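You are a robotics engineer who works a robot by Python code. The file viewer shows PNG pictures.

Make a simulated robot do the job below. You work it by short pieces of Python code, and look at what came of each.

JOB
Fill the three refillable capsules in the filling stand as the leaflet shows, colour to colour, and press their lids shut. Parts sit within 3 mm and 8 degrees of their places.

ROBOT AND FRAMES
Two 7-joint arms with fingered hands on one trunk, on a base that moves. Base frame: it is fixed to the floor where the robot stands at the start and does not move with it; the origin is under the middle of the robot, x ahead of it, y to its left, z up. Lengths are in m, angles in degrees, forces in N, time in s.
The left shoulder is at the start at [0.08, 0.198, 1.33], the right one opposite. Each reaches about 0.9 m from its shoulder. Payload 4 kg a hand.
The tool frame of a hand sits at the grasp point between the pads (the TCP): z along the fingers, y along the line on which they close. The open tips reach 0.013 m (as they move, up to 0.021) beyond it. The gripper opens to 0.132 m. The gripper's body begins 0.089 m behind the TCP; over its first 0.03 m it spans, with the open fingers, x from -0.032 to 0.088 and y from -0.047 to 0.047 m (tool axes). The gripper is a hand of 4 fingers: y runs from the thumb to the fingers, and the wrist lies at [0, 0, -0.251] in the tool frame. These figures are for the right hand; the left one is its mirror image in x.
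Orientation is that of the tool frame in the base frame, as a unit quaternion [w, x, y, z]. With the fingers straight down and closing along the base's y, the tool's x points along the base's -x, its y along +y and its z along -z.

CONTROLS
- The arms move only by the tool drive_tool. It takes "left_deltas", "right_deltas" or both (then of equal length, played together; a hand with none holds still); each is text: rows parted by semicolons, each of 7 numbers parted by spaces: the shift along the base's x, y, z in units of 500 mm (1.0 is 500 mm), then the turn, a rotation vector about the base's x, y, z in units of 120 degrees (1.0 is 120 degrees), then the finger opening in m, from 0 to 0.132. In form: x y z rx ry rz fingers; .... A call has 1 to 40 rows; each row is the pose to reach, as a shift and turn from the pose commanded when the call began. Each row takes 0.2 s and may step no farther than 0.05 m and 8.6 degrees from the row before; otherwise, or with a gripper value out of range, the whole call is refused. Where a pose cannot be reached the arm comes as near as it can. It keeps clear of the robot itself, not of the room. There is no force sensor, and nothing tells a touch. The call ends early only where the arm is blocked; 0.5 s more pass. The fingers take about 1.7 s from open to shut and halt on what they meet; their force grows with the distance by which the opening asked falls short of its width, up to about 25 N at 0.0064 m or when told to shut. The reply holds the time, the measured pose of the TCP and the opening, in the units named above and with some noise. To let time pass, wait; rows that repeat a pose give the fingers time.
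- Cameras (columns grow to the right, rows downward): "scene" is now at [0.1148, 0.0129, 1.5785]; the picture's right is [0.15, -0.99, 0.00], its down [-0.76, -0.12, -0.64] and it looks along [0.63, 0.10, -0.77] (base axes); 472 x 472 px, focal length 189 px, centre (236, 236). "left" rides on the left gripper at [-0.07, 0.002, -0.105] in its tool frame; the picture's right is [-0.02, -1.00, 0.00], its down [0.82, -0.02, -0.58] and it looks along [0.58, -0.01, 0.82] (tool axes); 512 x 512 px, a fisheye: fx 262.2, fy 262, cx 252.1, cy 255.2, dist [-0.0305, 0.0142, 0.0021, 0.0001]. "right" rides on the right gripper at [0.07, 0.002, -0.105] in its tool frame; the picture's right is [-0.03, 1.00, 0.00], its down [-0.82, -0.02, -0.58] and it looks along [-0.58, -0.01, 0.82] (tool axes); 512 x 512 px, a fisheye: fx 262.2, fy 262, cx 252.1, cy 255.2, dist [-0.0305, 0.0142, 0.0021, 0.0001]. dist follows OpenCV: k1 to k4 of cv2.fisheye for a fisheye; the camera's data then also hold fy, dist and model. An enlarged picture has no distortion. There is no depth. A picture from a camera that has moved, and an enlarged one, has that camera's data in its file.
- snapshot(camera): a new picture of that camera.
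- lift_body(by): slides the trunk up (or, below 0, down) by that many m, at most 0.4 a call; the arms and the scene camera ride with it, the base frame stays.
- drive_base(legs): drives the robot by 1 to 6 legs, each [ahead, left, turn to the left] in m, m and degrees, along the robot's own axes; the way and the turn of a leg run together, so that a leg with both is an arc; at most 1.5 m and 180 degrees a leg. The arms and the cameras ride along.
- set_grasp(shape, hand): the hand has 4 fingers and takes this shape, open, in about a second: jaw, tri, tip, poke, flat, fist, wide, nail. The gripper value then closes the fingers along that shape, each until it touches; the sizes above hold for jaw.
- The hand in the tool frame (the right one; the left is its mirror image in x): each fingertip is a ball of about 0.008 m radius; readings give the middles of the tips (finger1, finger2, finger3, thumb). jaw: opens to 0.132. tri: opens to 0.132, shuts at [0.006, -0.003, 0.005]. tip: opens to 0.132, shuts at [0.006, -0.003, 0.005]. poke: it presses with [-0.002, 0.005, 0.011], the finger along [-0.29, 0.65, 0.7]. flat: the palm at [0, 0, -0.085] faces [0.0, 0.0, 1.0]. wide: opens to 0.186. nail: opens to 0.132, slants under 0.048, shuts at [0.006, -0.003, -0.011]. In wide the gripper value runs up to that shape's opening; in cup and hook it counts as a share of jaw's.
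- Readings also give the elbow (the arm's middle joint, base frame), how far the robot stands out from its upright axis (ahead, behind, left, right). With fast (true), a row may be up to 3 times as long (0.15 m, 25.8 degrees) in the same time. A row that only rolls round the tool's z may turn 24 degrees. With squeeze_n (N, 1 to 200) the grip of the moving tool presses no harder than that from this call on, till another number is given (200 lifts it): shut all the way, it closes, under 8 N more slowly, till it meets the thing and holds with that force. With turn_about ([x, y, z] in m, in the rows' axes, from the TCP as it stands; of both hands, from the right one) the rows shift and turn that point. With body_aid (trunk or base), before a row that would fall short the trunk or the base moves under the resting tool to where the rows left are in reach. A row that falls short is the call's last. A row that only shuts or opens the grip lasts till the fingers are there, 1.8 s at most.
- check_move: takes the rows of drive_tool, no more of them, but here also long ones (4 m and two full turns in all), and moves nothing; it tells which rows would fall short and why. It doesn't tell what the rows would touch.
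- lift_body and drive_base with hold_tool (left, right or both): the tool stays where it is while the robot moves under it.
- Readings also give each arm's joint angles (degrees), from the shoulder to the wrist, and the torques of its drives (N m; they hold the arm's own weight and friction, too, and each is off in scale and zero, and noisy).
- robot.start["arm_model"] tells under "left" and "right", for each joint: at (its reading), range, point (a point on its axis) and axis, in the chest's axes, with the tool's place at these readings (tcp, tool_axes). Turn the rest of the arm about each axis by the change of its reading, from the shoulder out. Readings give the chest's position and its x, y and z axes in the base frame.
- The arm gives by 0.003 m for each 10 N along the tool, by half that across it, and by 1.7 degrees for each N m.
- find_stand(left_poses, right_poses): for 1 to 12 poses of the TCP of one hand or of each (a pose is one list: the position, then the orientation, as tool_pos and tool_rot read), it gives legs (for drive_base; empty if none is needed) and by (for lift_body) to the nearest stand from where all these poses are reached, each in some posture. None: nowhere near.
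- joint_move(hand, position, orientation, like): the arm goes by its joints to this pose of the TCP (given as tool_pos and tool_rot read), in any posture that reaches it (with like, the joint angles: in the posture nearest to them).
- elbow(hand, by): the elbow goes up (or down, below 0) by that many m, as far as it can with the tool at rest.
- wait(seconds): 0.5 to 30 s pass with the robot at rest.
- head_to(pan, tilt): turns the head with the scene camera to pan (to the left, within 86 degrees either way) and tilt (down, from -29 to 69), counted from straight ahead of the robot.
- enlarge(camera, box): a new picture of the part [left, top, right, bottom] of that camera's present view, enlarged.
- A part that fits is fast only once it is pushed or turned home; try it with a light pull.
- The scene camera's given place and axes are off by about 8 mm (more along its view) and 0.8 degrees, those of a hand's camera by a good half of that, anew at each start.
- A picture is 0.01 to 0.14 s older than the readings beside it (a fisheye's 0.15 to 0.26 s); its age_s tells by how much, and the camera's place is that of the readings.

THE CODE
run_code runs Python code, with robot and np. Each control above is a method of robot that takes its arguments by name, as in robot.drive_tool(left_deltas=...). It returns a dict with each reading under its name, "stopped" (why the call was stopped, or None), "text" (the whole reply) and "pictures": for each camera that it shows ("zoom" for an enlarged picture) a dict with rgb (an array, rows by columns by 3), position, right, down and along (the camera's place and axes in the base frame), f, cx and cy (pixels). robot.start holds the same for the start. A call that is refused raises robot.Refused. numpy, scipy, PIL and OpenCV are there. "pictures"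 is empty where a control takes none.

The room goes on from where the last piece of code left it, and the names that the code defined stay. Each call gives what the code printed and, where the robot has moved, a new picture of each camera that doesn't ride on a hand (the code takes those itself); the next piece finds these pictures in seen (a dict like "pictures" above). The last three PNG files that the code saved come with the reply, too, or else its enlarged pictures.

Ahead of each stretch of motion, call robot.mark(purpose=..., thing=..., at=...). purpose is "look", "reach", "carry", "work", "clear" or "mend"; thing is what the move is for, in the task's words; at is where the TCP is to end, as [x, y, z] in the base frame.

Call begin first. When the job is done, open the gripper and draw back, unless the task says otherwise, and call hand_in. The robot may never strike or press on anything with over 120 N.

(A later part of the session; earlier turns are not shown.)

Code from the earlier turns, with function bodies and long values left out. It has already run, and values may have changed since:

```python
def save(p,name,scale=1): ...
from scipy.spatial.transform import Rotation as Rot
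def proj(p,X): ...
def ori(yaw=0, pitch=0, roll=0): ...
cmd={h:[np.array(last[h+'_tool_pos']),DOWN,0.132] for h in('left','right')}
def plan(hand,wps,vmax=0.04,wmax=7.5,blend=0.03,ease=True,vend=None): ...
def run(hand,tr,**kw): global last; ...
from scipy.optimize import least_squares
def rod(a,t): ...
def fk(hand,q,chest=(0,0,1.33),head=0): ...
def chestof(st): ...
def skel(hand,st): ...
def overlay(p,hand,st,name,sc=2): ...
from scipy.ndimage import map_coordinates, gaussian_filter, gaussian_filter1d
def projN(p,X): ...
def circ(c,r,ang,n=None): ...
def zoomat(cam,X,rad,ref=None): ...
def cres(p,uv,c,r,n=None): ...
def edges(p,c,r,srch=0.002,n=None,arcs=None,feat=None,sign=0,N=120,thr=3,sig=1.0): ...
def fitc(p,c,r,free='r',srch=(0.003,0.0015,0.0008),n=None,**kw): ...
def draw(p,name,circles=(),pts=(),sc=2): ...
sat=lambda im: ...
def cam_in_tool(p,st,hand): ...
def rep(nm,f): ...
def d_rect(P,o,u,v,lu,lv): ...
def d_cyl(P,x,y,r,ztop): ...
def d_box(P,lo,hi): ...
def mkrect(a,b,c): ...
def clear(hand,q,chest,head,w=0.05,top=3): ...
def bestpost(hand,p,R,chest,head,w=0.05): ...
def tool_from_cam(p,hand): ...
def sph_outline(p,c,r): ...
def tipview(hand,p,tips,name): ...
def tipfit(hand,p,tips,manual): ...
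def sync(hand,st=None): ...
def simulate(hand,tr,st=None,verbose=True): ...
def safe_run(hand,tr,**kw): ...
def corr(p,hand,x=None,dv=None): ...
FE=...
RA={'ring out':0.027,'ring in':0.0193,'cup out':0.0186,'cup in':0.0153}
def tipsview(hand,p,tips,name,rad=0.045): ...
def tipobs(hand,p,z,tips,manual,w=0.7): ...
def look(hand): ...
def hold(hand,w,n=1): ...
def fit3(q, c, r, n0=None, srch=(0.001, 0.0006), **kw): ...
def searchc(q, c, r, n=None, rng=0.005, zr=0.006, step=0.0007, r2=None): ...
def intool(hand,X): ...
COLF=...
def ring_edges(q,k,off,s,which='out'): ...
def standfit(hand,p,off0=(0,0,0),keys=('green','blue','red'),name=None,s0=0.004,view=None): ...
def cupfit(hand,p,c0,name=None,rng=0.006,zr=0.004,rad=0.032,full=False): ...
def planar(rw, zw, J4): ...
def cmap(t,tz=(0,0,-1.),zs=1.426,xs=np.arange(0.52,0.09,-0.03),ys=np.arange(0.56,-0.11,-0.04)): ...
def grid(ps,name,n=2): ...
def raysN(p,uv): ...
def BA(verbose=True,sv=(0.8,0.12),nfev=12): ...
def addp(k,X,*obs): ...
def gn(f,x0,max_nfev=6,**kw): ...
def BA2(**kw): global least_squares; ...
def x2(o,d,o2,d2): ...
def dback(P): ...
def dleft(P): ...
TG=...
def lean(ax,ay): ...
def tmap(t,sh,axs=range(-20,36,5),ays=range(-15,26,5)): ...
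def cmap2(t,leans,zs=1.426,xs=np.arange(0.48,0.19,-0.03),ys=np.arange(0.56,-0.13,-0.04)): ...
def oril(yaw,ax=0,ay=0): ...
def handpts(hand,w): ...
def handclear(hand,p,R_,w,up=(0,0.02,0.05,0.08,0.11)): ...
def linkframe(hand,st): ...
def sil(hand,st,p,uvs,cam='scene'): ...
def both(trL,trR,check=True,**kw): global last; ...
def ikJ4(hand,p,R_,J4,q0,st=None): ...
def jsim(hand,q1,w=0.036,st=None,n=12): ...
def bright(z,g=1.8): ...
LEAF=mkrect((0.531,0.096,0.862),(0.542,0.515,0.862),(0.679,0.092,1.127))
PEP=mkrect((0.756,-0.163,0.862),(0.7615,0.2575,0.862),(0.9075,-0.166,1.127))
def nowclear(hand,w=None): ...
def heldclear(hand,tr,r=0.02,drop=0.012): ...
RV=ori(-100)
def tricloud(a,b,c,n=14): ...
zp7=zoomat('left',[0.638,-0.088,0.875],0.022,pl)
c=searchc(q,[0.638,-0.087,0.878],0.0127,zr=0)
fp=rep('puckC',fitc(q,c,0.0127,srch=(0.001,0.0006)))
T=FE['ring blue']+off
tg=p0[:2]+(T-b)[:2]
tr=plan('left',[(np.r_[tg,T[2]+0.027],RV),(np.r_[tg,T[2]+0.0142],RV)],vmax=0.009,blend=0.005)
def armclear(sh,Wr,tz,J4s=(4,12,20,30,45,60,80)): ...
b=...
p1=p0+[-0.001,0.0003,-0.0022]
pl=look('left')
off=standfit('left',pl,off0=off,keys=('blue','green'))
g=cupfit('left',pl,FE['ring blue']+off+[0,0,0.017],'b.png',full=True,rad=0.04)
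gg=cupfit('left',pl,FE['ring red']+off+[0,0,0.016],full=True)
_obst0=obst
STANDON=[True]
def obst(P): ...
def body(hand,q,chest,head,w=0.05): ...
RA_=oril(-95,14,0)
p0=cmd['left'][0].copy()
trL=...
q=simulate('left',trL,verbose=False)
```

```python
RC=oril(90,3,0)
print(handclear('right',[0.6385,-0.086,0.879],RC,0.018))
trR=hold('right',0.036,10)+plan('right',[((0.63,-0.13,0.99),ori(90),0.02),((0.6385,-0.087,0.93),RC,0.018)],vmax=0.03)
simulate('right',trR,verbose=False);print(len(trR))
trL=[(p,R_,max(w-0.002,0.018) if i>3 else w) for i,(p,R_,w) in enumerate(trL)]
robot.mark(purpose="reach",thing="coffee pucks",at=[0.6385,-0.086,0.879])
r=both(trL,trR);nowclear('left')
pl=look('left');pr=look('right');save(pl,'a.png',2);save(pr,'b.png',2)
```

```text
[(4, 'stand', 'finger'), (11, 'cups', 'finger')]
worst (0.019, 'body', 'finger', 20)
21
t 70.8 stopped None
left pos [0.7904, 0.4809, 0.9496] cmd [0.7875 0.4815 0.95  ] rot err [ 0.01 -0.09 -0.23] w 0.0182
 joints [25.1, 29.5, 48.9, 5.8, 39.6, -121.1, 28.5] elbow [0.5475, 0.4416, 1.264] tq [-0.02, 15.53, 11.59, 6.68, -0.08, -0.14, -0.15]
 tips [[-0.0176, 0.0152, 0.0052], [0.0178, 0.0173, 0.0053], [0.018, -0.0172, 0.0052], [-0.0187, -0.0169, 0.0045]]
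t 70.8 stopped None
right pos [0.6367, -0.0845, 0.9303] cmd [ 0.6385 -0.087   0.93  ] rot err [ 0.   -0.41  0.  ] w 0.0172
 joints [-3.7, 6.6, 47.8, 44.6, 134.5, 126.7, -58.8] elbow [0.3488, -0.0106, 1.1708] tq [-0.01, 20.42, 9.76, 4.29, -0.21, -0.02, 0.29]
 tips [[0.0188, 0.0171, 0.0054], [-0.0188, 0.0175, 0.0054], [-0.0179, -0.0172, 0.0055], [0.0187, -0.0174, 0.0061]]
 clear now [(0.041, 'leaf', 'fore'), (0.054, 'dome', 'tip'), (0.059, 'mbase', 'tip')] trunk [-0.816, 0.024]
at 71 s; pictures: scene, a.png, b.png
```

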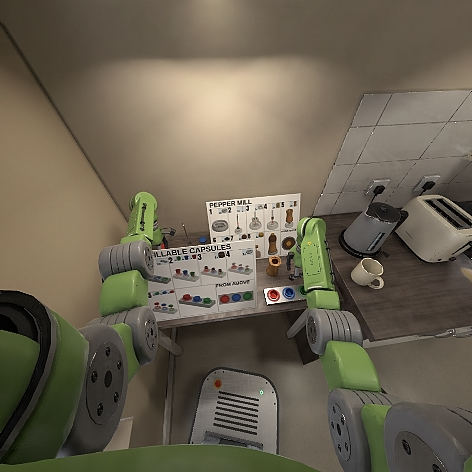

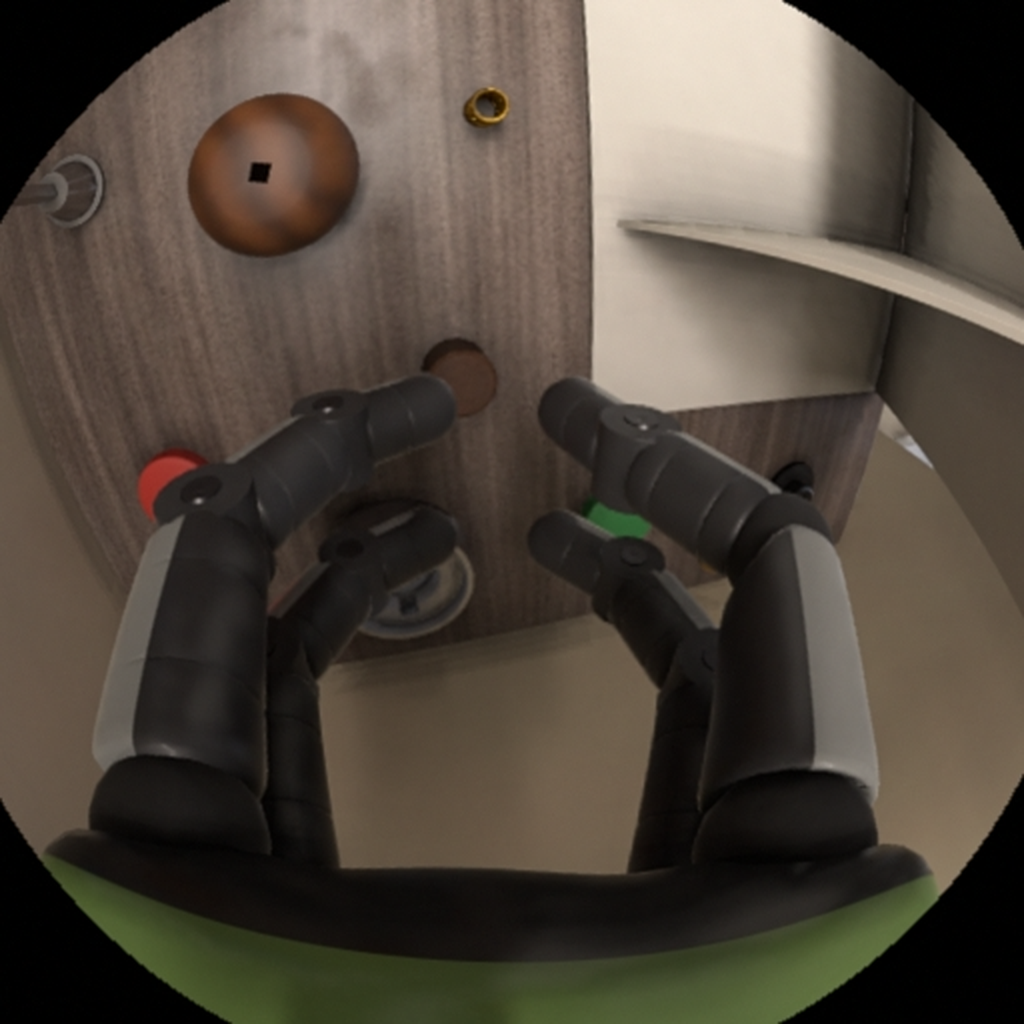

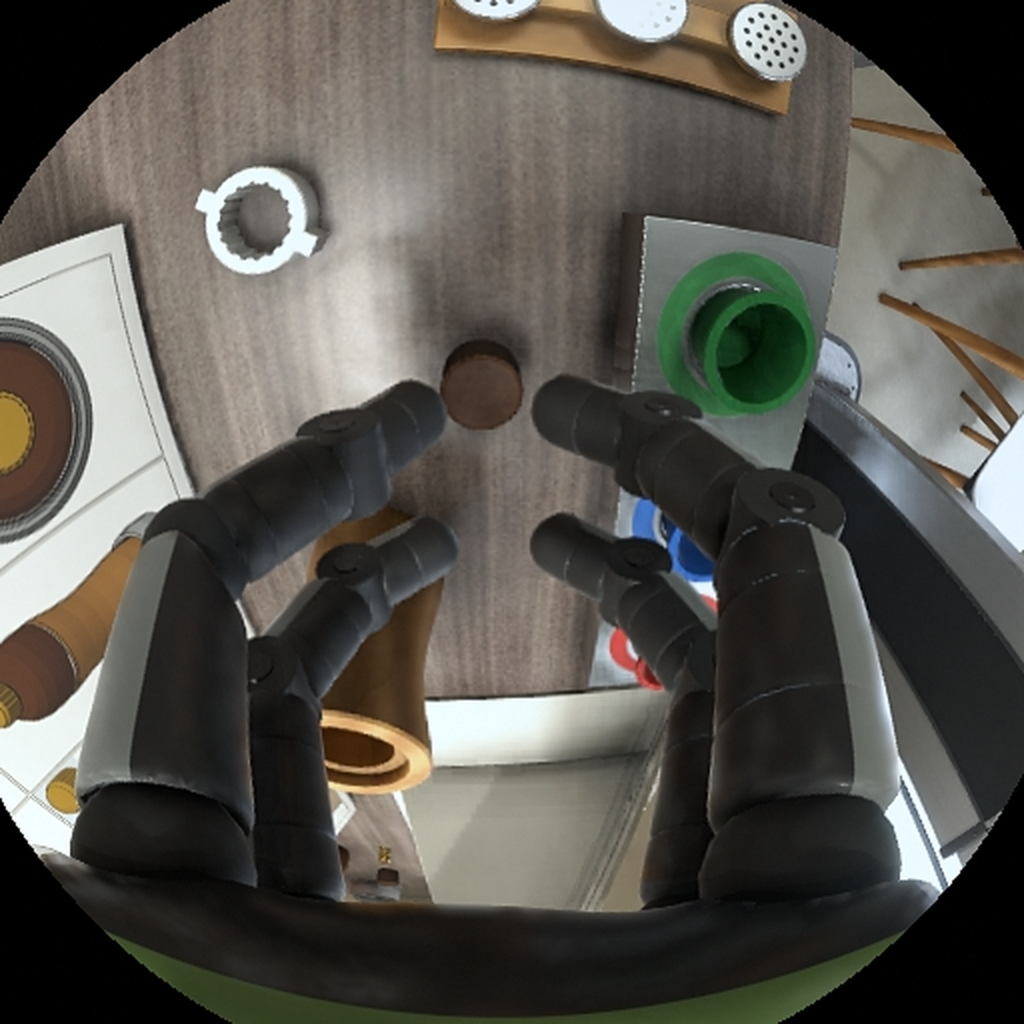

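```python
def discfit(hand,p,c0,r,name=None,rad=None,rng=0.005,zr=0,free='r',n=None,gain=1.5,**kw):
    zz=zoomat(hand,c0,rad or r*1.9,p);q=corr(zz,hand);c=searchc(q,c0,r,n=n,rng=rng,zr=zr)
    g=fitc(q,c,r,free=free,srch=(0.001,0.0006),n=n,thr=1.0,**kw);rep(' disc',g)
    if name: draw(bright(q,gain),name,[(g[0],g[1],n)],[g[2]])
    return g,q
off=standfit('right',pr,keys=('green',),view='R8')
g,q=discfit('right',pr,np.r_[FE['puckC'][:2],0.877]+off,0.0128,'a.png')
ax=np.degrees(np.arctan2(*(g[0]-q['position'])[[1,0]]))
rep('bottom',fitc(q,g[0]-[0,0,0.0172],0.0128,arcs=[(ax+110,ax+250)],srch=(0.001,0.0006),thr=1))
c=g[0]
tg=c+[0,0,-0.0045]-0.005*RC.apply([0,0,1])
tr=plan('right',[(tg+[0,0,0.025],RC),(tg,RC)],vmax=0.014,blend=0.01)
r=safe_run('right',tr)
pr=look('right');print('cam tcp',cmd['right'][0])
off=standfit('right',pr,keys=('green',))
g,q=discfit('right',pr,np.r_[c[:2],0.877+off[2]],0.0128,'b.png',rad=0.035);print(intool('right',g[0]))
```

```text
stand off [-0.001   0.0007  0.0005] [('green', 'out', 96), ('green', 'in', 44)] inl 1.0 sd 0.038
 disc [ 0.637  -0.086   0.8775] r 0.01273 106 sd 0.130
bottom [ 0.637  -0.0858  0.8603] r 0.01298 47 sd 0.022
t 72.4 stopped None
right pos [0.6393, -0.0892, 0.877] cmd [ 0.6373 -0.086   0.878 ] rot err [0.01 0.41 0.41] w 0.0172
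 joints [-3.4, 11.4, 37.7, 42.4, 140.5, 116.0, -53.4] elbow [0.3547, -0.0157, 1.1608] tq [-0.16, 19.37, 9.55, 4.87, -0.19, -0.03, 0.26]
 tips [[0.0188, 0.0171, 0.0054], [-0.0188, 0.0175, 0.0054], [-0.0179, -0.0172, 0.0055], [0.0187, -0.0174, 0.0061]]
cam tcp [ 0.6386 -0.0885  0.8792]
 stand off [ 0.0001 -0.0007 -0.0002] [('green', 'out', 47), ('green', 'in', 22)] inl 1.0 sd 0.034
 disc [ 0.6382 -0.0873  0.8768] r 0.01270 99 sd 0.113
[-0.0013  0.0002  0.0024]
at 72 s; pictures: scene, a.png, b.png
```

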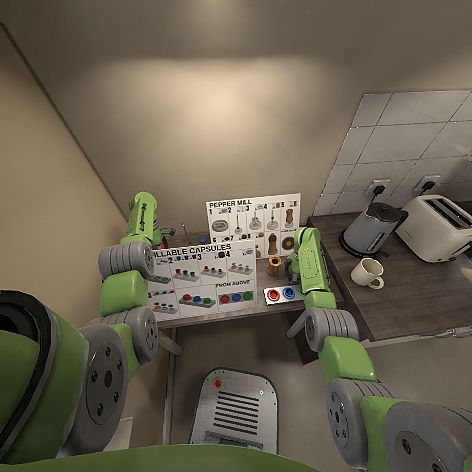

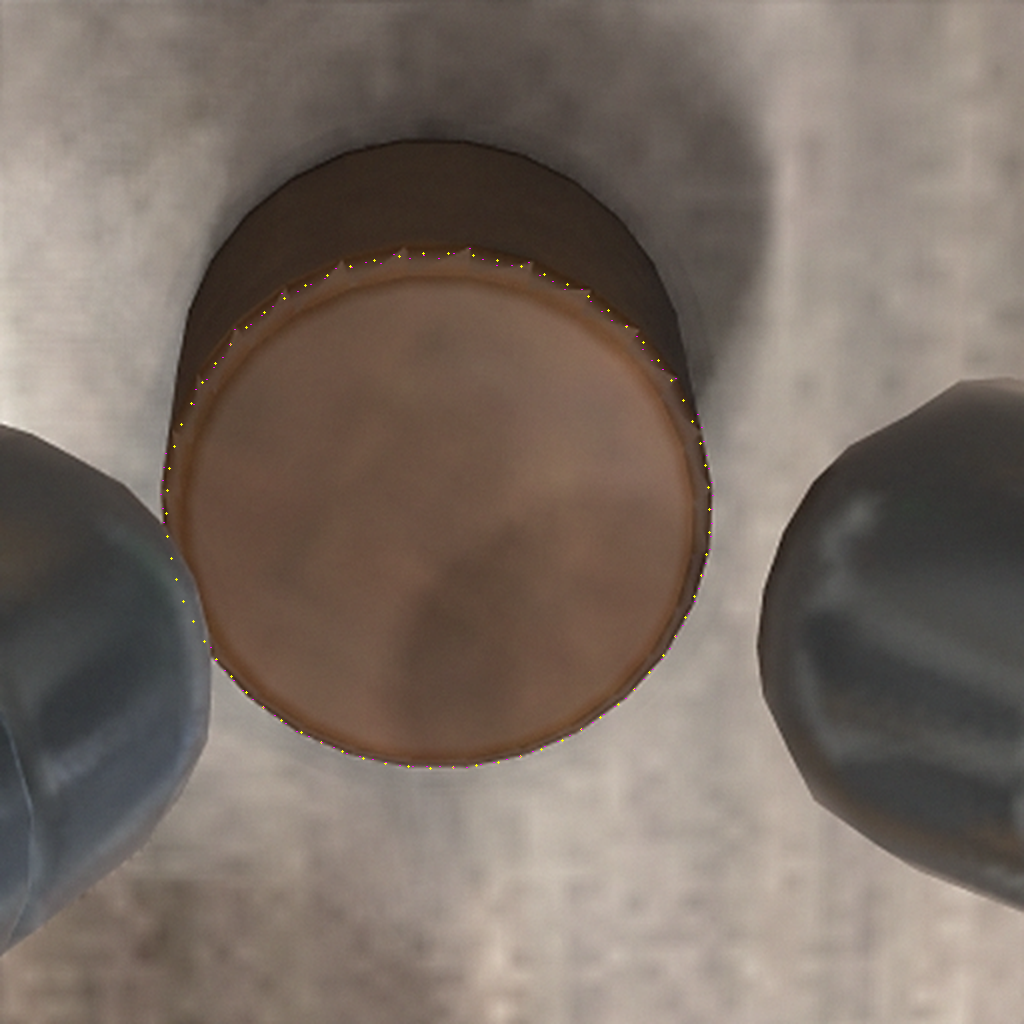

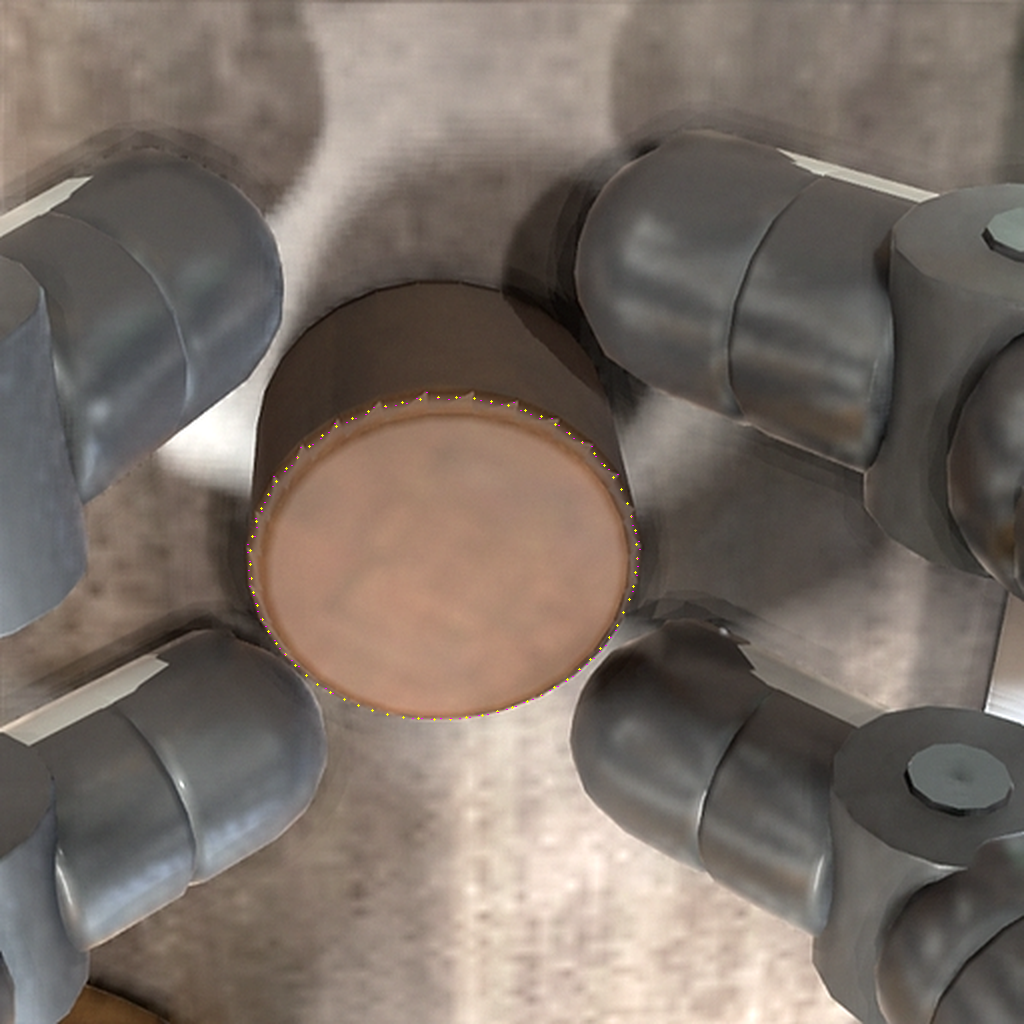

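```python
p0=cmd['right'][0]+[0,0.0012,-0.0015]
r=run('right',[(p0,RC,0.014),(p0,RC,0.0)],squeeze_n=5)
robot.mark(purpose="carry",thing="coffee puck",at=[0.5605,-0.108,0.915])
pr=look('right');zz=zoomat('right',cmd['right'][0],0.035,pr);save(bright(zz,1.5),'a.png',2)
p0=cmd['right'][0].copy()
tr=plan('right',[(p0+[0,0,0.025],RC)],vmax=0.012)
r=safe_run('right',tr)
pr=look('right');g,q=discfit('right',pr,cmd['right'][0],0.0127,'b.png',rad=0.035,zr=0.005,free='z');print(intool('right',g[0]))
```

```text
t 73.9 stopped None
right pos [0.6385, -0.0865, 0.8763] cmd [ 0.6386 -0.0873  0.8777] rot err [-0.16  0.08 -0.08] w 0.0
 joints [-3.5, 10.5, 37.8, 43.3, 140.8, 115.6, -52.6] elbow [0.3509, -0.0105, 1.1571] tq [-0.32, 20.44, 9.54, 4.57, -0.25, 0.02, 0.33]
 tips [[0.0176, 0.0054, 0.0061], [-0.0184, 0.0062, 0.0049], [-0.0182, -0.0068, 0.005], [0.0185, -0.0052, 0.0047]]
t 75.0 stopped None
right pos [0.6391, -0.0872, 0.902] cmd [ 0.637  -0.0871  0.902 ] rot err [-0.16 -0.08  0.  ] w 0.0
 joints [-3.5, 9.0, 42.0, 44.1, 137.8, 120.9, -55.5] elbow [0.3527, -0.0114, 1.1645] tq [-0.23, 20.83, 9.25, 4.34, -0.39, 0.05, 0.27]
 tips [[0.0177, 0.0077, 0.0052], [-0.0184, 0.0062, 0.0049], [-0.0182, -0.0068, 0.005], [0.0185, -0.0052, 0.0047]]
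 disc [ 0.6378 -0.0865  0.9036] r 0.01270 100 sd 0.139
[-0.0004  0.0012 -0.0007]
at 75 s; pictures: scene, a.png, b.png
```

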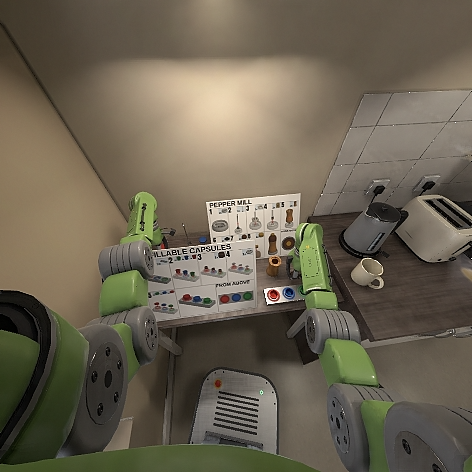

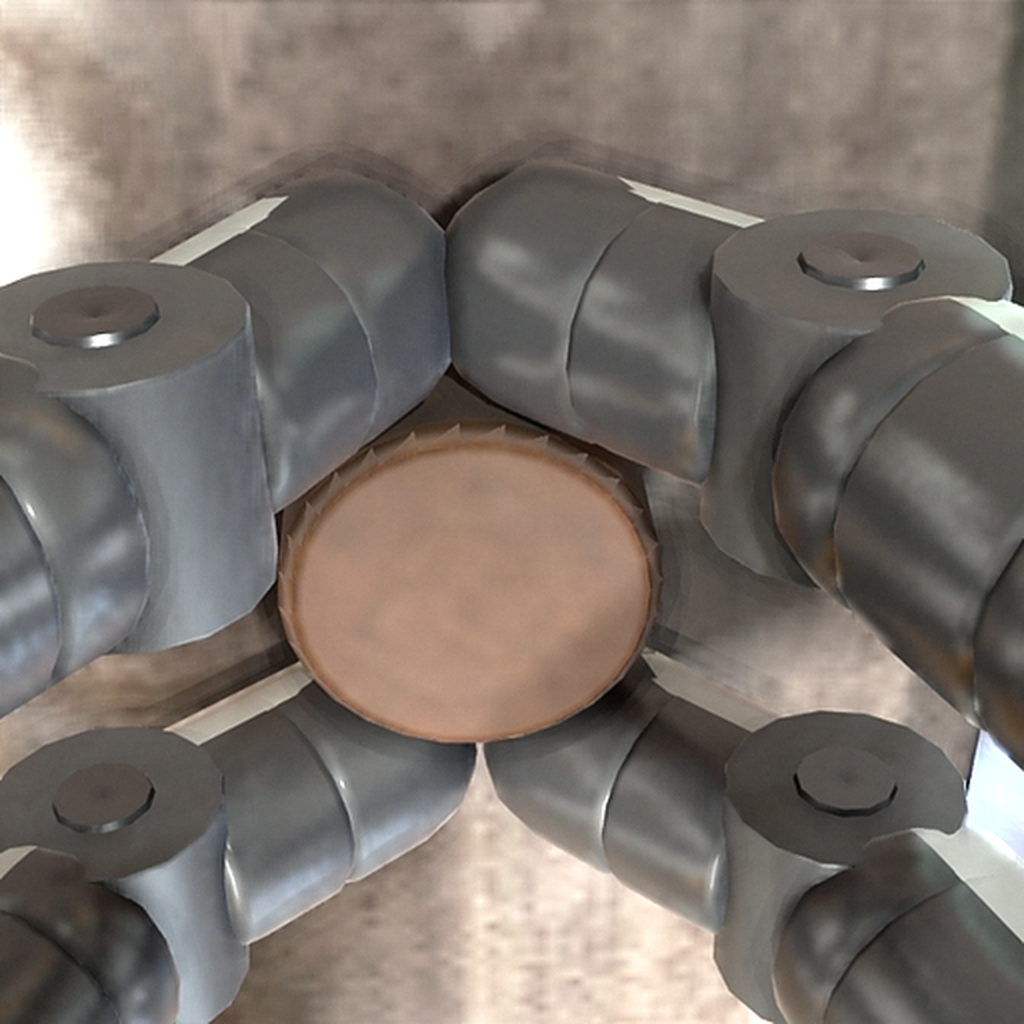

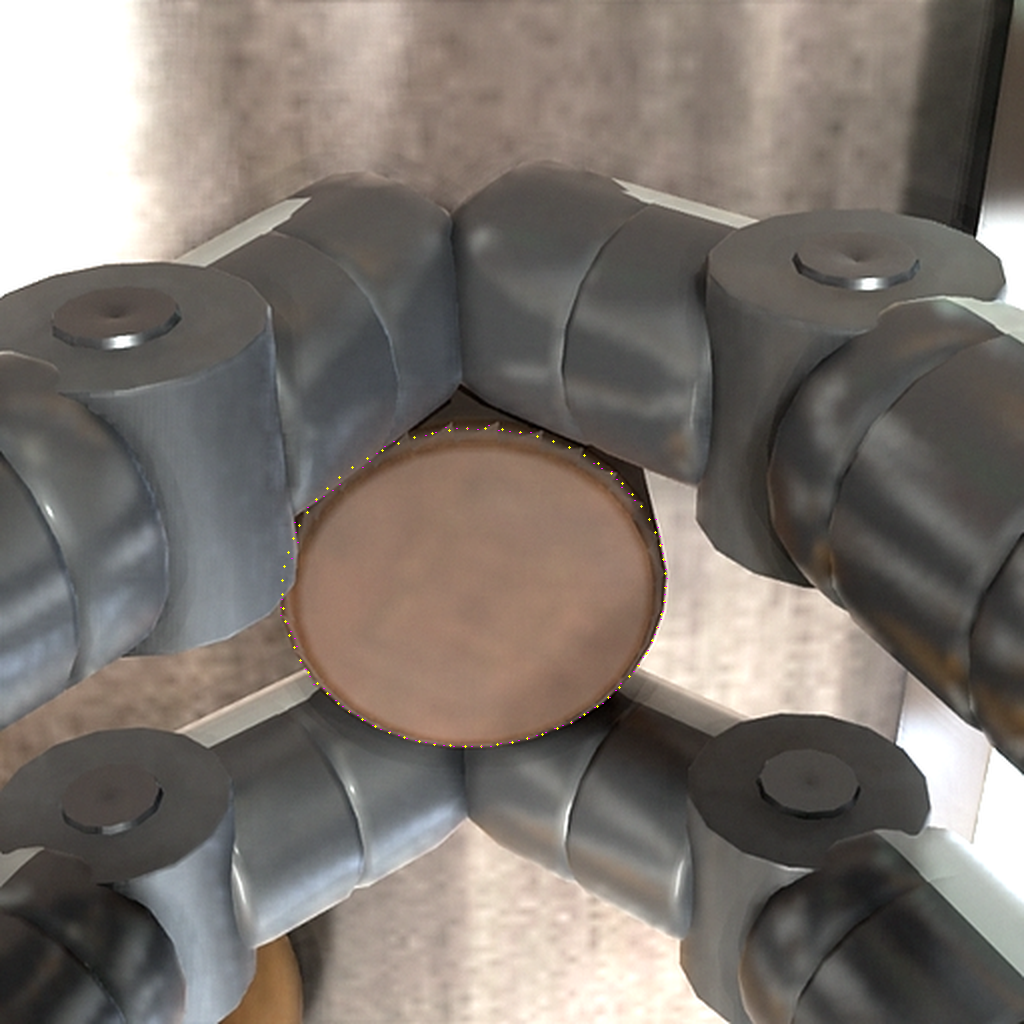

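```python
CUPOFF={'green':np.array([-0.0001,0.0001,0.0153]),'blue':np.array([0,0.0005,0.0153]),'red':np.array([0.0005,0.0007,0.0153])}
T=FE['ring green']+CUPOFF['green']
tr=plan('right',[((0.632,-0.089,0.945),RC),(np.r_[T[:2]+[0.002,0],0.945],RC),(np.r_[T[:2],0.931],RC)],vmax=0.025,blend=0.02)
r=safe_run('right',tr)
pr=look('right');print('cam tcp',cmd['right'][0]);save(pr,'a.png',2)
off=standfit('right',pr,name='c.png')
g,q=discfit('right',pr,cmd['right'][0]+[0,0,0.001],0.0127,'b.png',rad=0.035,zr=0.004,free='z');print(intool('right',g[0]))
print('puck',g[0],'target',T+off)
```

```text
t 77.2 stopped None
right pos [0.5612, -0.1077, 0.9288] cmd [ 0.5604 -0.1081  0.931 ] rot err [-0.07  0.32  0.49] w 0.0
 joints [1.8, -11.7, 58.6, 54.9, 130.3, 132.3, -68.7] elbow [0.2816, -0.0056, 1.1533] tq [0.06, 14.53, 9.31, 4.65, -0.2, -0.02, 0.32]
 tips [[0.0177, 0.0077, 0.0052], [-0.0184, 0.0062, 0.0049], [-0.0182, -0.0068, 0.005], [0.0185, -0.0052, 0.0047]]
cam tcp [ 0.5595 -0.1086  0.929 ]
 stand off [-0.0018 -0.0014 -0.0014] [('green', 'out', 50), ('green', 'in', 23), ('blue', 'out', 11), ('red', 'out', 114), ('red', 'in', 32)] inl 0.99 sd 0.081
 disc [ 0.5584 -0.1083  0.9299] r 0.01270 99 sd 0.139
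[-0.0003  0.0012 -0.0008]
puck [ 0.5584 -0.1083  0.9299] target [ 0.5587 -0.1095  0.9007]
at 77 s; pictures: scene, a.png, c.png, b.png
```

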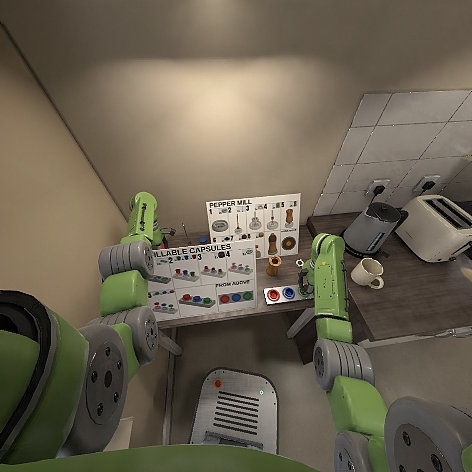

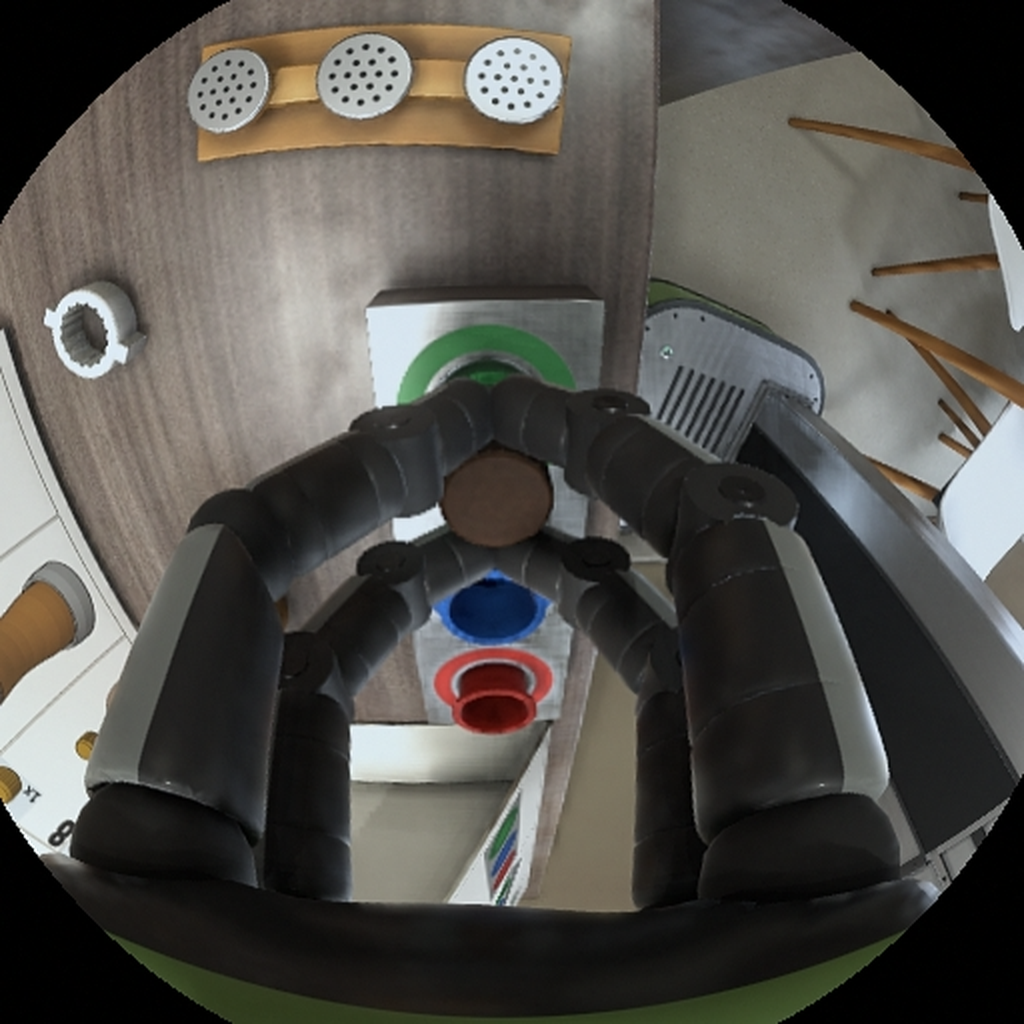

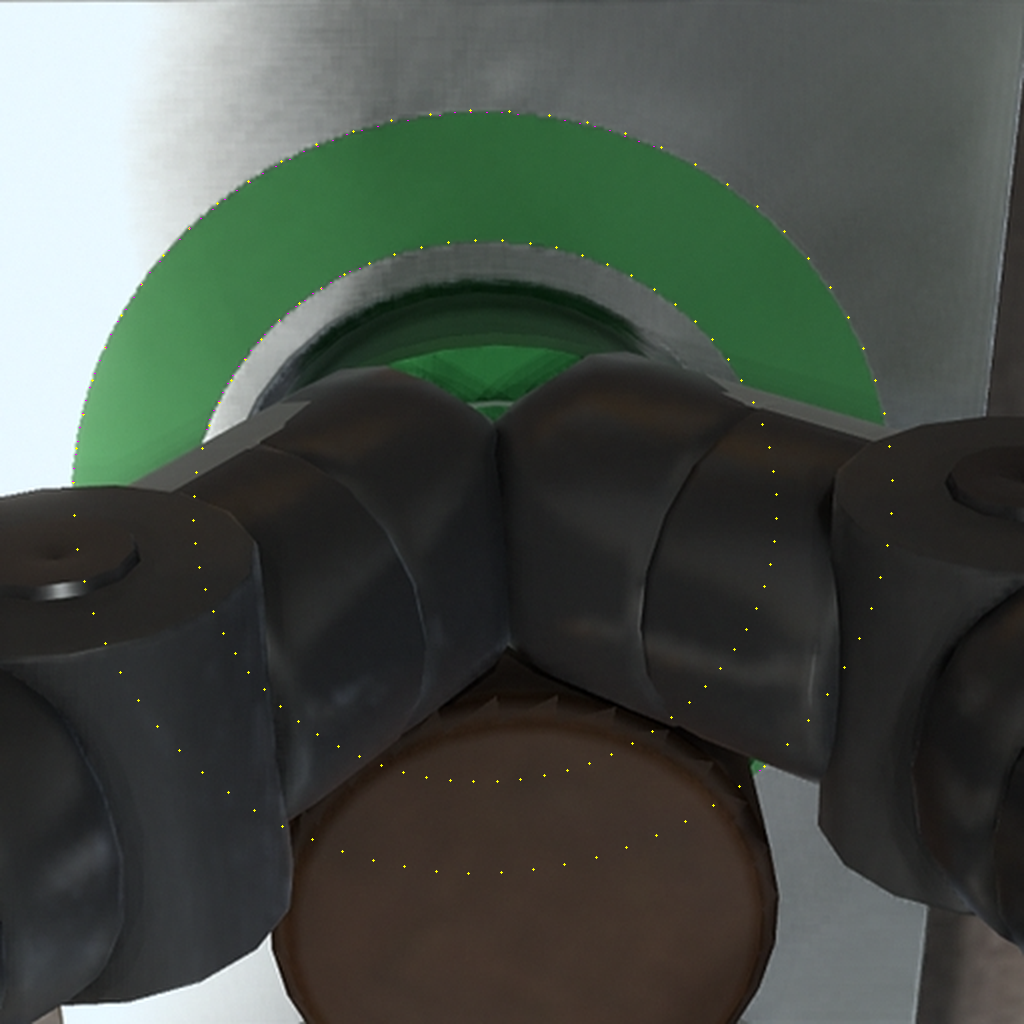

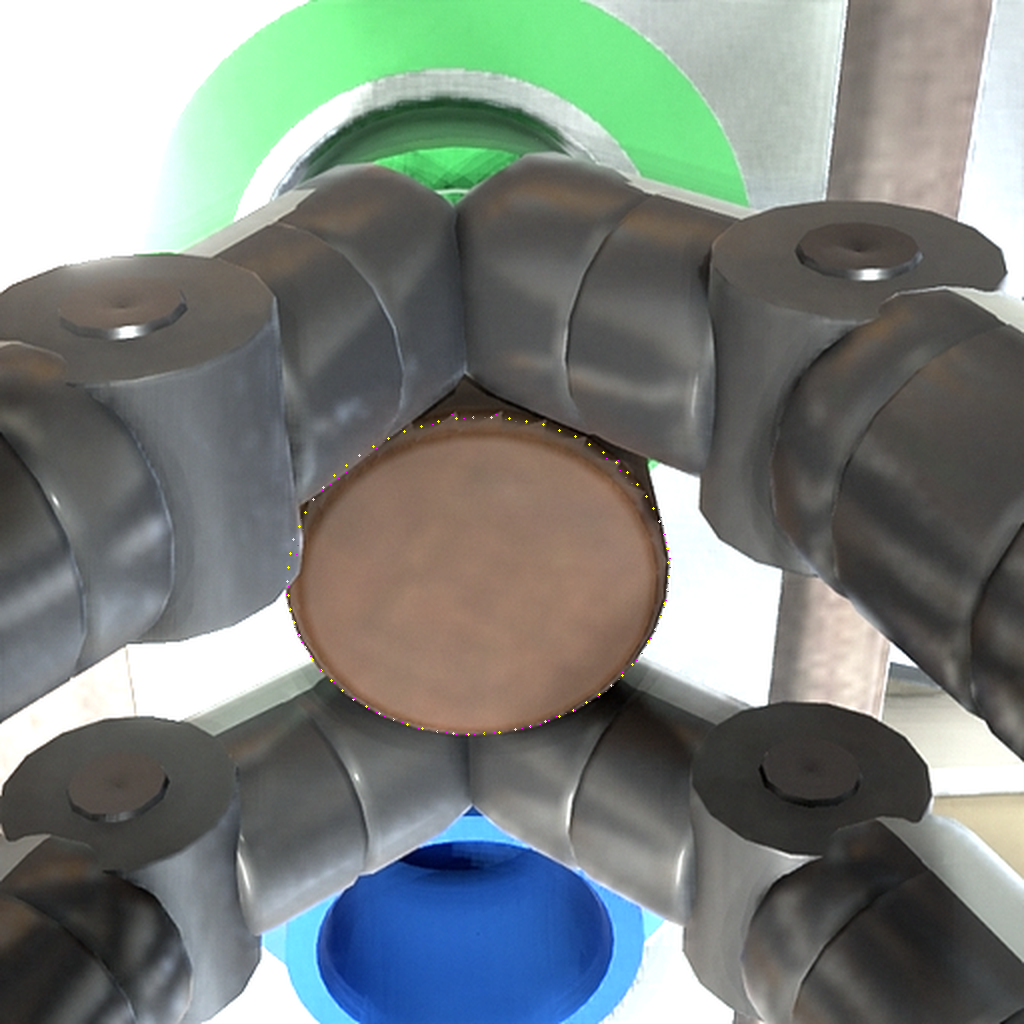

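```python
Tn=T+off;p0=cmd['right'][0].copy();tg=np.r_[p0[:2]+(Tn-g[0])[:2],Tn[2]+0.0138]
tr=plan('right',[(tg+[0,0,0.008],RC),(tg,RC)],vmax=0.006,blend=0.003)
r=safe_run('right',tr)
pr=look('right');off=standfit('right',pr,off0=off)
g,q=discfit('right',pr,cmd['right'][0]+[0,0,0.001],0.0127,rad=0.035,zr=0.004,free='z');d=g[0]-(T+off);print('puck top rel rim',d)
if np.linalg.norm(d[:2])<0.0016 and d[2]<0.0175:
    r=run('right',hold('right',0.02))
    pr=look('right');off=standfit('right',pr,off0=off)
    zz=zoomat('right',cmd['right'][0]-[0,0,0.012],0.035,pr);save(bright(zz,1.5),'b.png',2)
```

```text
t 78.4 stopped None
right pos [0.5627, -0.1087, 0.916] cmd [ 0.5598 -0.1098  0.9145] rot err [ 0.24 -0.33 -0.17] w 0.0
 joints [2.3, -10.9, 55.9, 55.5, 132.8, 129.3, -66.5] elbow [0.2824, -0.0033, 1.1485] tq [-0.5, 12.68, 8.23, 3.77, -0.17, 0.02, 0.32]
 tips [[0.0177, 0.0077, 0.0052], [-0.0184, 0.0062, 0.0049], [-0.0182, -0.0068, 0.005], [0.0185, -0.0052, 0.0047]]
 stand off [-0.0003  0.0002 -0.0007] [('green', 'out', 63), ('blue', 'out', 23), ('blue', 'in', 27), ('red', 'out', 111), ('red', 'in', 34)] inl 0.98 sd 0.07
 disc [ 0.5596 -0.1095  0.9177] r 0.01270 97 sd 0.125
puck top rel rim [-0.0005 -0.0016  0.0163]
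at 78 s; pictures: scene, 261_zoom.png, 262_zoom.png, 263_zoom.png
```

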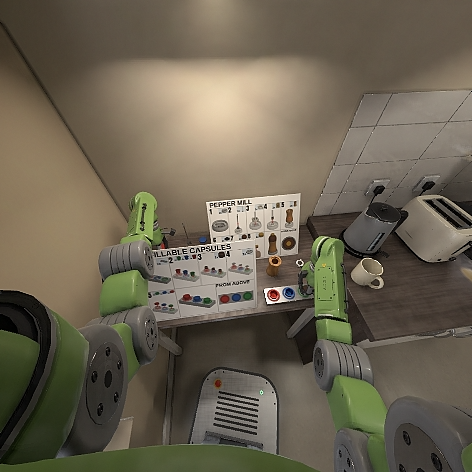

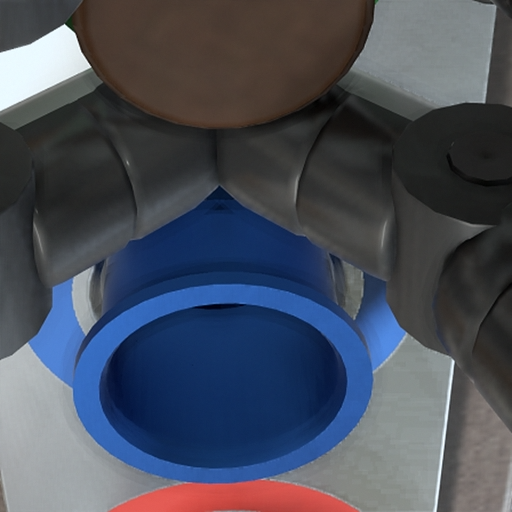

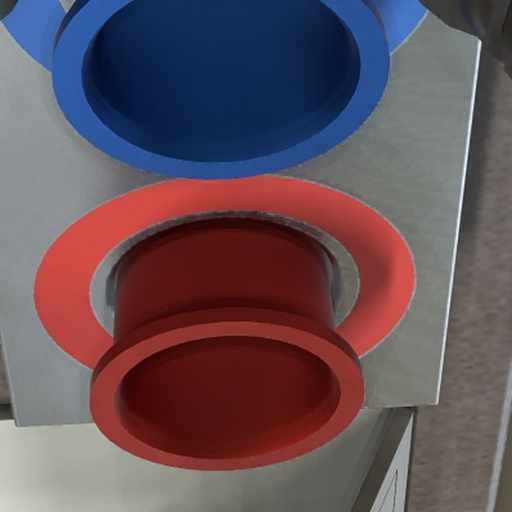

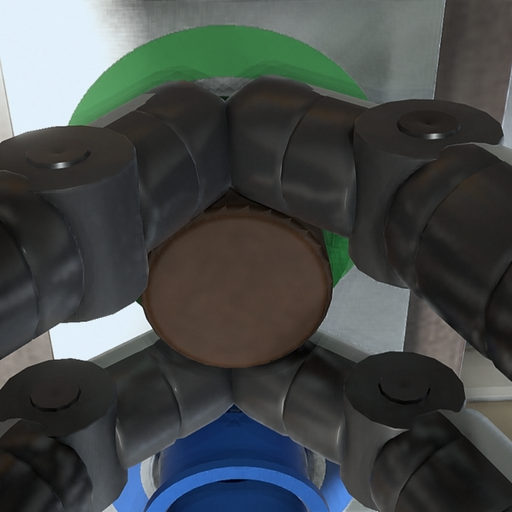

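```python
CUPVIS={'green':True,'blue':True,'red':True}
def posefit(hand,p,keys=('green','blue','red'),cups=('green','blue','red'),name=None,dv0=None,verbose=True):
    ks=[k for k in ('green','blue','red') if k in keys or k in cups];Z={}
    for k in ks:
        uv=proj(p,FE['ring '+k])
        if np.hypot(uv[0]-256,uv[1]-256)<300 and -10<uv[1]<500: Z[k]=zoomat(hand,FE['ring '+k]+[0,0,0.007],0.036,p)
    dv=np.zeros(6) if dv0 is None else np.array(dv0,float)
    for it,s in enumerate((0.004,0.002,0.001,0.0007)):
        E=[]
        for k in Z:
            q=corr(Z[k],hand,dv=dv)
            if k in keys:
                for w in('out','in'):
                    uv=ring_edges(q,k,np.zeros(3),s,w)
                    if len(uv)>8: E.append((k,FE['ring '+k],RA['ring '+w],uv,'ring '+w))
            if k in cups and it>=2:
                c=FE['ring '+k]+CUPOFF[k];uv=edges(q,c,RA['cup in'],s,thr=3)
                if len(uv)>8:
                    im=COLF[k](np.asarray(q['rgb']).astype(float));o=np.array(q['position']);d=raysN(q,uv);X=o+d*((c[2]-o[2])/d[:,2])[:,None]
                    w_=projN(q,X+(X-c)/np.linalg.norm(X-c,axis=1)[:,None]*0.0012);ok=map_coordinates(im,[w_[:,1],w_[:,0]],order=1)>20
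                    if ok.sum()>25: E.append((k,c,RA['cup in'],uv[ok],'cup'))
        def f(x):
            Q={k:corr(Z[k],hand,dv=x) for k in Z}
            return np.concatenate([cres(Q[k],uv,c,r)*1000*(0.5 if nm=='cup' else 1) for k,c,r,uv,nm in E]+[x[3:]/0.15*0.4,x[:3]/3*0.4])
        so=least_squares(f,dv,loss='cauchy',f_scale=0.2 if it>1 else 0.5);dv=so.x
    res=so.fun[:-6]
    if verbose: print(' pose dv',dv.round(2),[(k,nm,len(uv)) for k,c,r,uv,nm in E],'inl',(np.abs(res)<0.3).mean().round(2),'sd',np.std(res[np.abs(res)<0.5]).round(3))
    if name:
        k=keys[0];q=corr(Z[k],hand,dv=dv);draw(q,name,[(FE['ring '+k],RA['ring out']),(FE['ring '+k]+CUPOFF[k],RA['cup out']),(FE['ring '+k]+CUPOFF[k],RA['cup in'])])
    return dv
DV={'left':np.zeros(6),'right':np.zeros(6)}
def apply_dv(hand,p,dv):
    # re-express the believed tool pose in the stand's frame
    t,Rt=tool_from_cam(p,hand);o=np.array(corr(p,hand)['position']);dR=Rot.from_rotvec(np.radians(dv[3:]))
    cmd[hand][0]=o+dv[:3]/1000+dR.apply(t-o);cmd[hand][1]=dR*Rt;DV[hand]=dv
def discfit(hand,p,c0,r,name=None,rad=None,rng=0.005,zr=0,free='r',n=None,gain=1.5,dv=None,**kw):
    zz=zoomat(hand,c0,rad or r*1.9,p);q=corr(zz,hand,dv=dv);c=searchc(q,c0,r,n=n,rng=rng,zr=zr)
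    g=fitc(q,c,r,free=free,srch=(0.001,0.0006),n=n,thr=1.0,**kw);rep(' disc',g)
    if name: draw(bright(q,gain),name,[(g[0],g[1],n)],[g[2]])
    return g,q
dv=posefit('right',pr,cups=('blue','red'),name='a.png');apply_dv('right',pr,dv)
g,q=discfit('right',pr,cmd['right'][0]+[0,0,0.001],0.0127,'b.png',rad=0.03,zr=0.004,free='z',dv=dv);print('puck top rel rim',g[0]-T,intool('right',g[0]),'tcp',cmd['right'][0]-T)
```

```text
pose dv [ 0.28 -0.39  0.11  0.14 -0.    0.  ] [('green', 'ring out', 60), ('blue', 'ring out', 23), ('blue', 'ring in', 29), ('blue', 'cup', 120), ('red', 'ring out', 56), ('red', 'ring in', 25), ('red', 'cup', 120)] inl 0.99 sd 0.064
 disc [ 0.5599 -0.1098  0.9181] r 0.01270 98 sd 0.128
puck top rel rim [-0.0005 -0.0017  0.0161] [-0.0002  0.0012 -0.0011] tcp [ 0.0006 -0.0018  0.0149]
at 78 s; pictures: a.png, b.png
```

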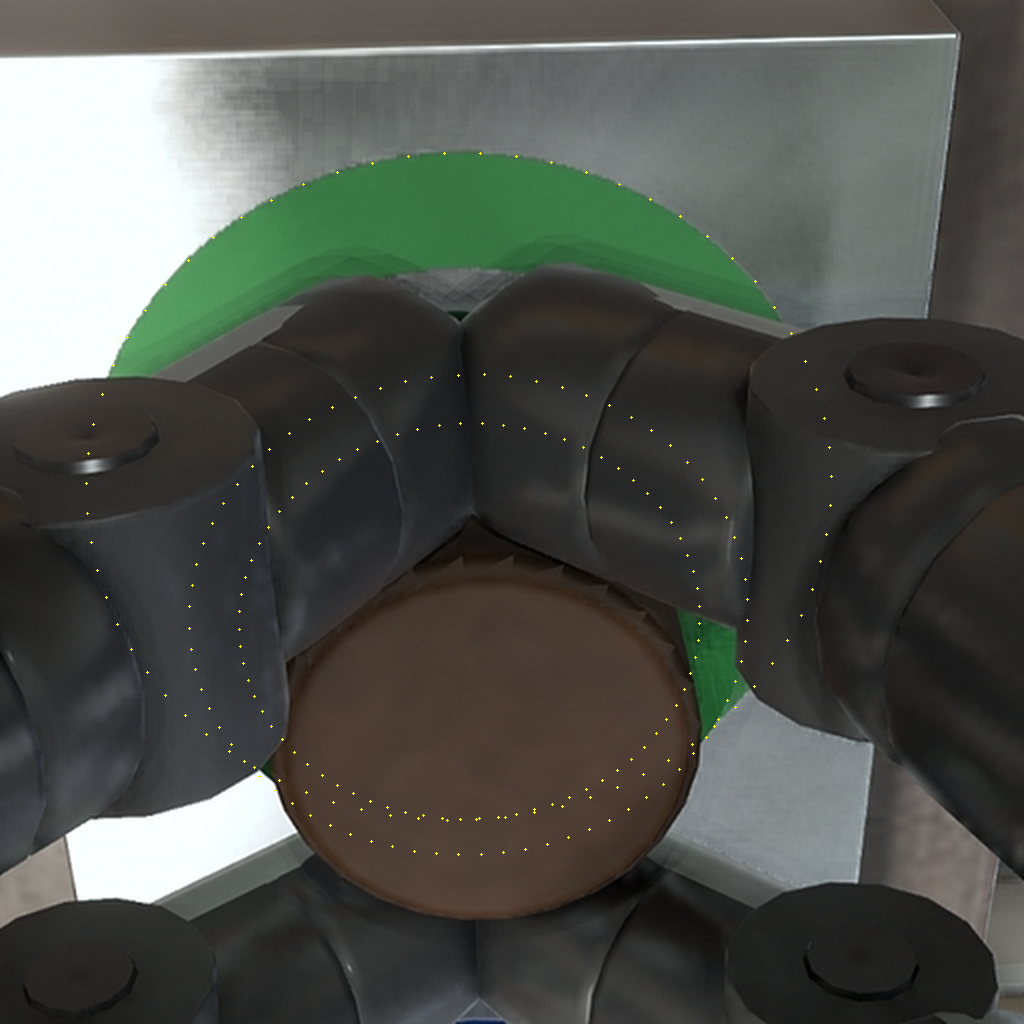

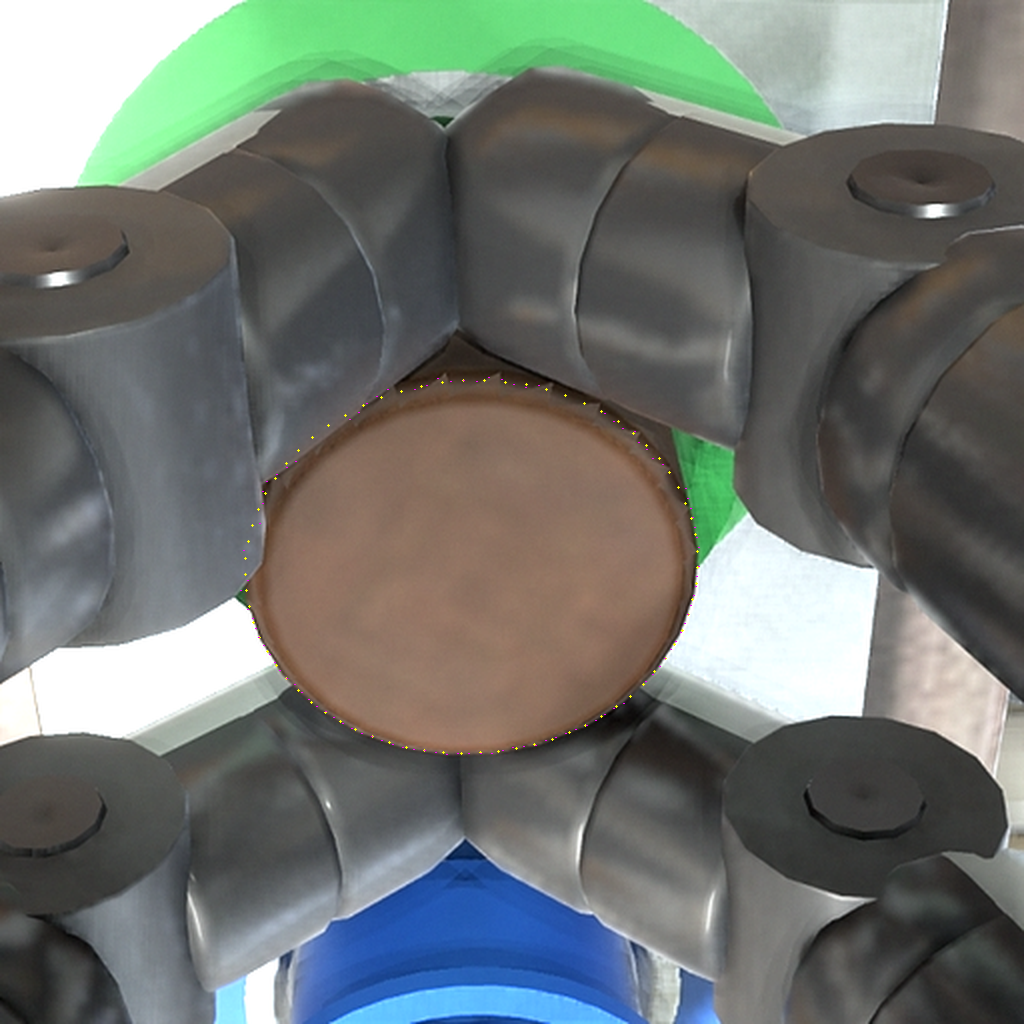

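```python
p0=cmd['right'][0].copy();R0_=cmd['right'][1]
r=run('right',[(p0+[0.0004,0.0016,0.0003],R0_,0.0),(p0+[0.0004,0.0016,0.0],R0_,0.0)])
pr=look('right');dv=posefit('right',pr,cups=('blue','red'));apply_dv('right',pr,dv)
g,q=discfit('right',pr,cmd['right'][0]+[0,0,0.001],0.0127,'b.png',rad=0.03,zr=0.004,free='z',dv=dv);print('puck top rel rim',g[0]-T,intool('right',g[0]),'tcp',cmd['right'][0]-T)
```

```text
t 78.9 stopped None
right pos [0.562, -0.1088, 0.9157] cmd [ 0.5614 -0.1083  0.917 ] rot err [-0.22 -0.07 -0.  ] w 0.0
 joints [2.2, -11.0, 56.0, 55.6, 132.7, 129.3, -66.4] elbow [0.282, -0.0086, 1.1463] tq [-0.47, 12.14, 8.02, 3.86, -0.04, 0.11, 0.31]
 tips [[0.0177, 0.0077, 0.0052], [-0.0184, 0.0062, 0.0049], [-0.0182, -0.0068, 0.005], [0.0185, -0.0052, 0.0047]]
 pose dv [ 0.81  0.16 -1.31  0.05 -0.02  0.06] [('green', 'ring out', 67), ('blue', 'ring out', 20), ('blue', 'ring in', 23), ('blue', 'cup', 120), ('red', 'ring out', 97), ('red', 'ring in', 31), ('red', 'cup', 120)] inl 0.99 sd 0.064
 disc [ 0.56   -0.1089  0.9178] r 0.01270 97 sd 0.132
puck top rel rim [-0.0004 -0.0008  0.0158] [-0.0004  0.0011 -0.0008] tcp [ 0.0007 -0.0012  0.0149]
at 79 s; pictures: scene, b.png
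```

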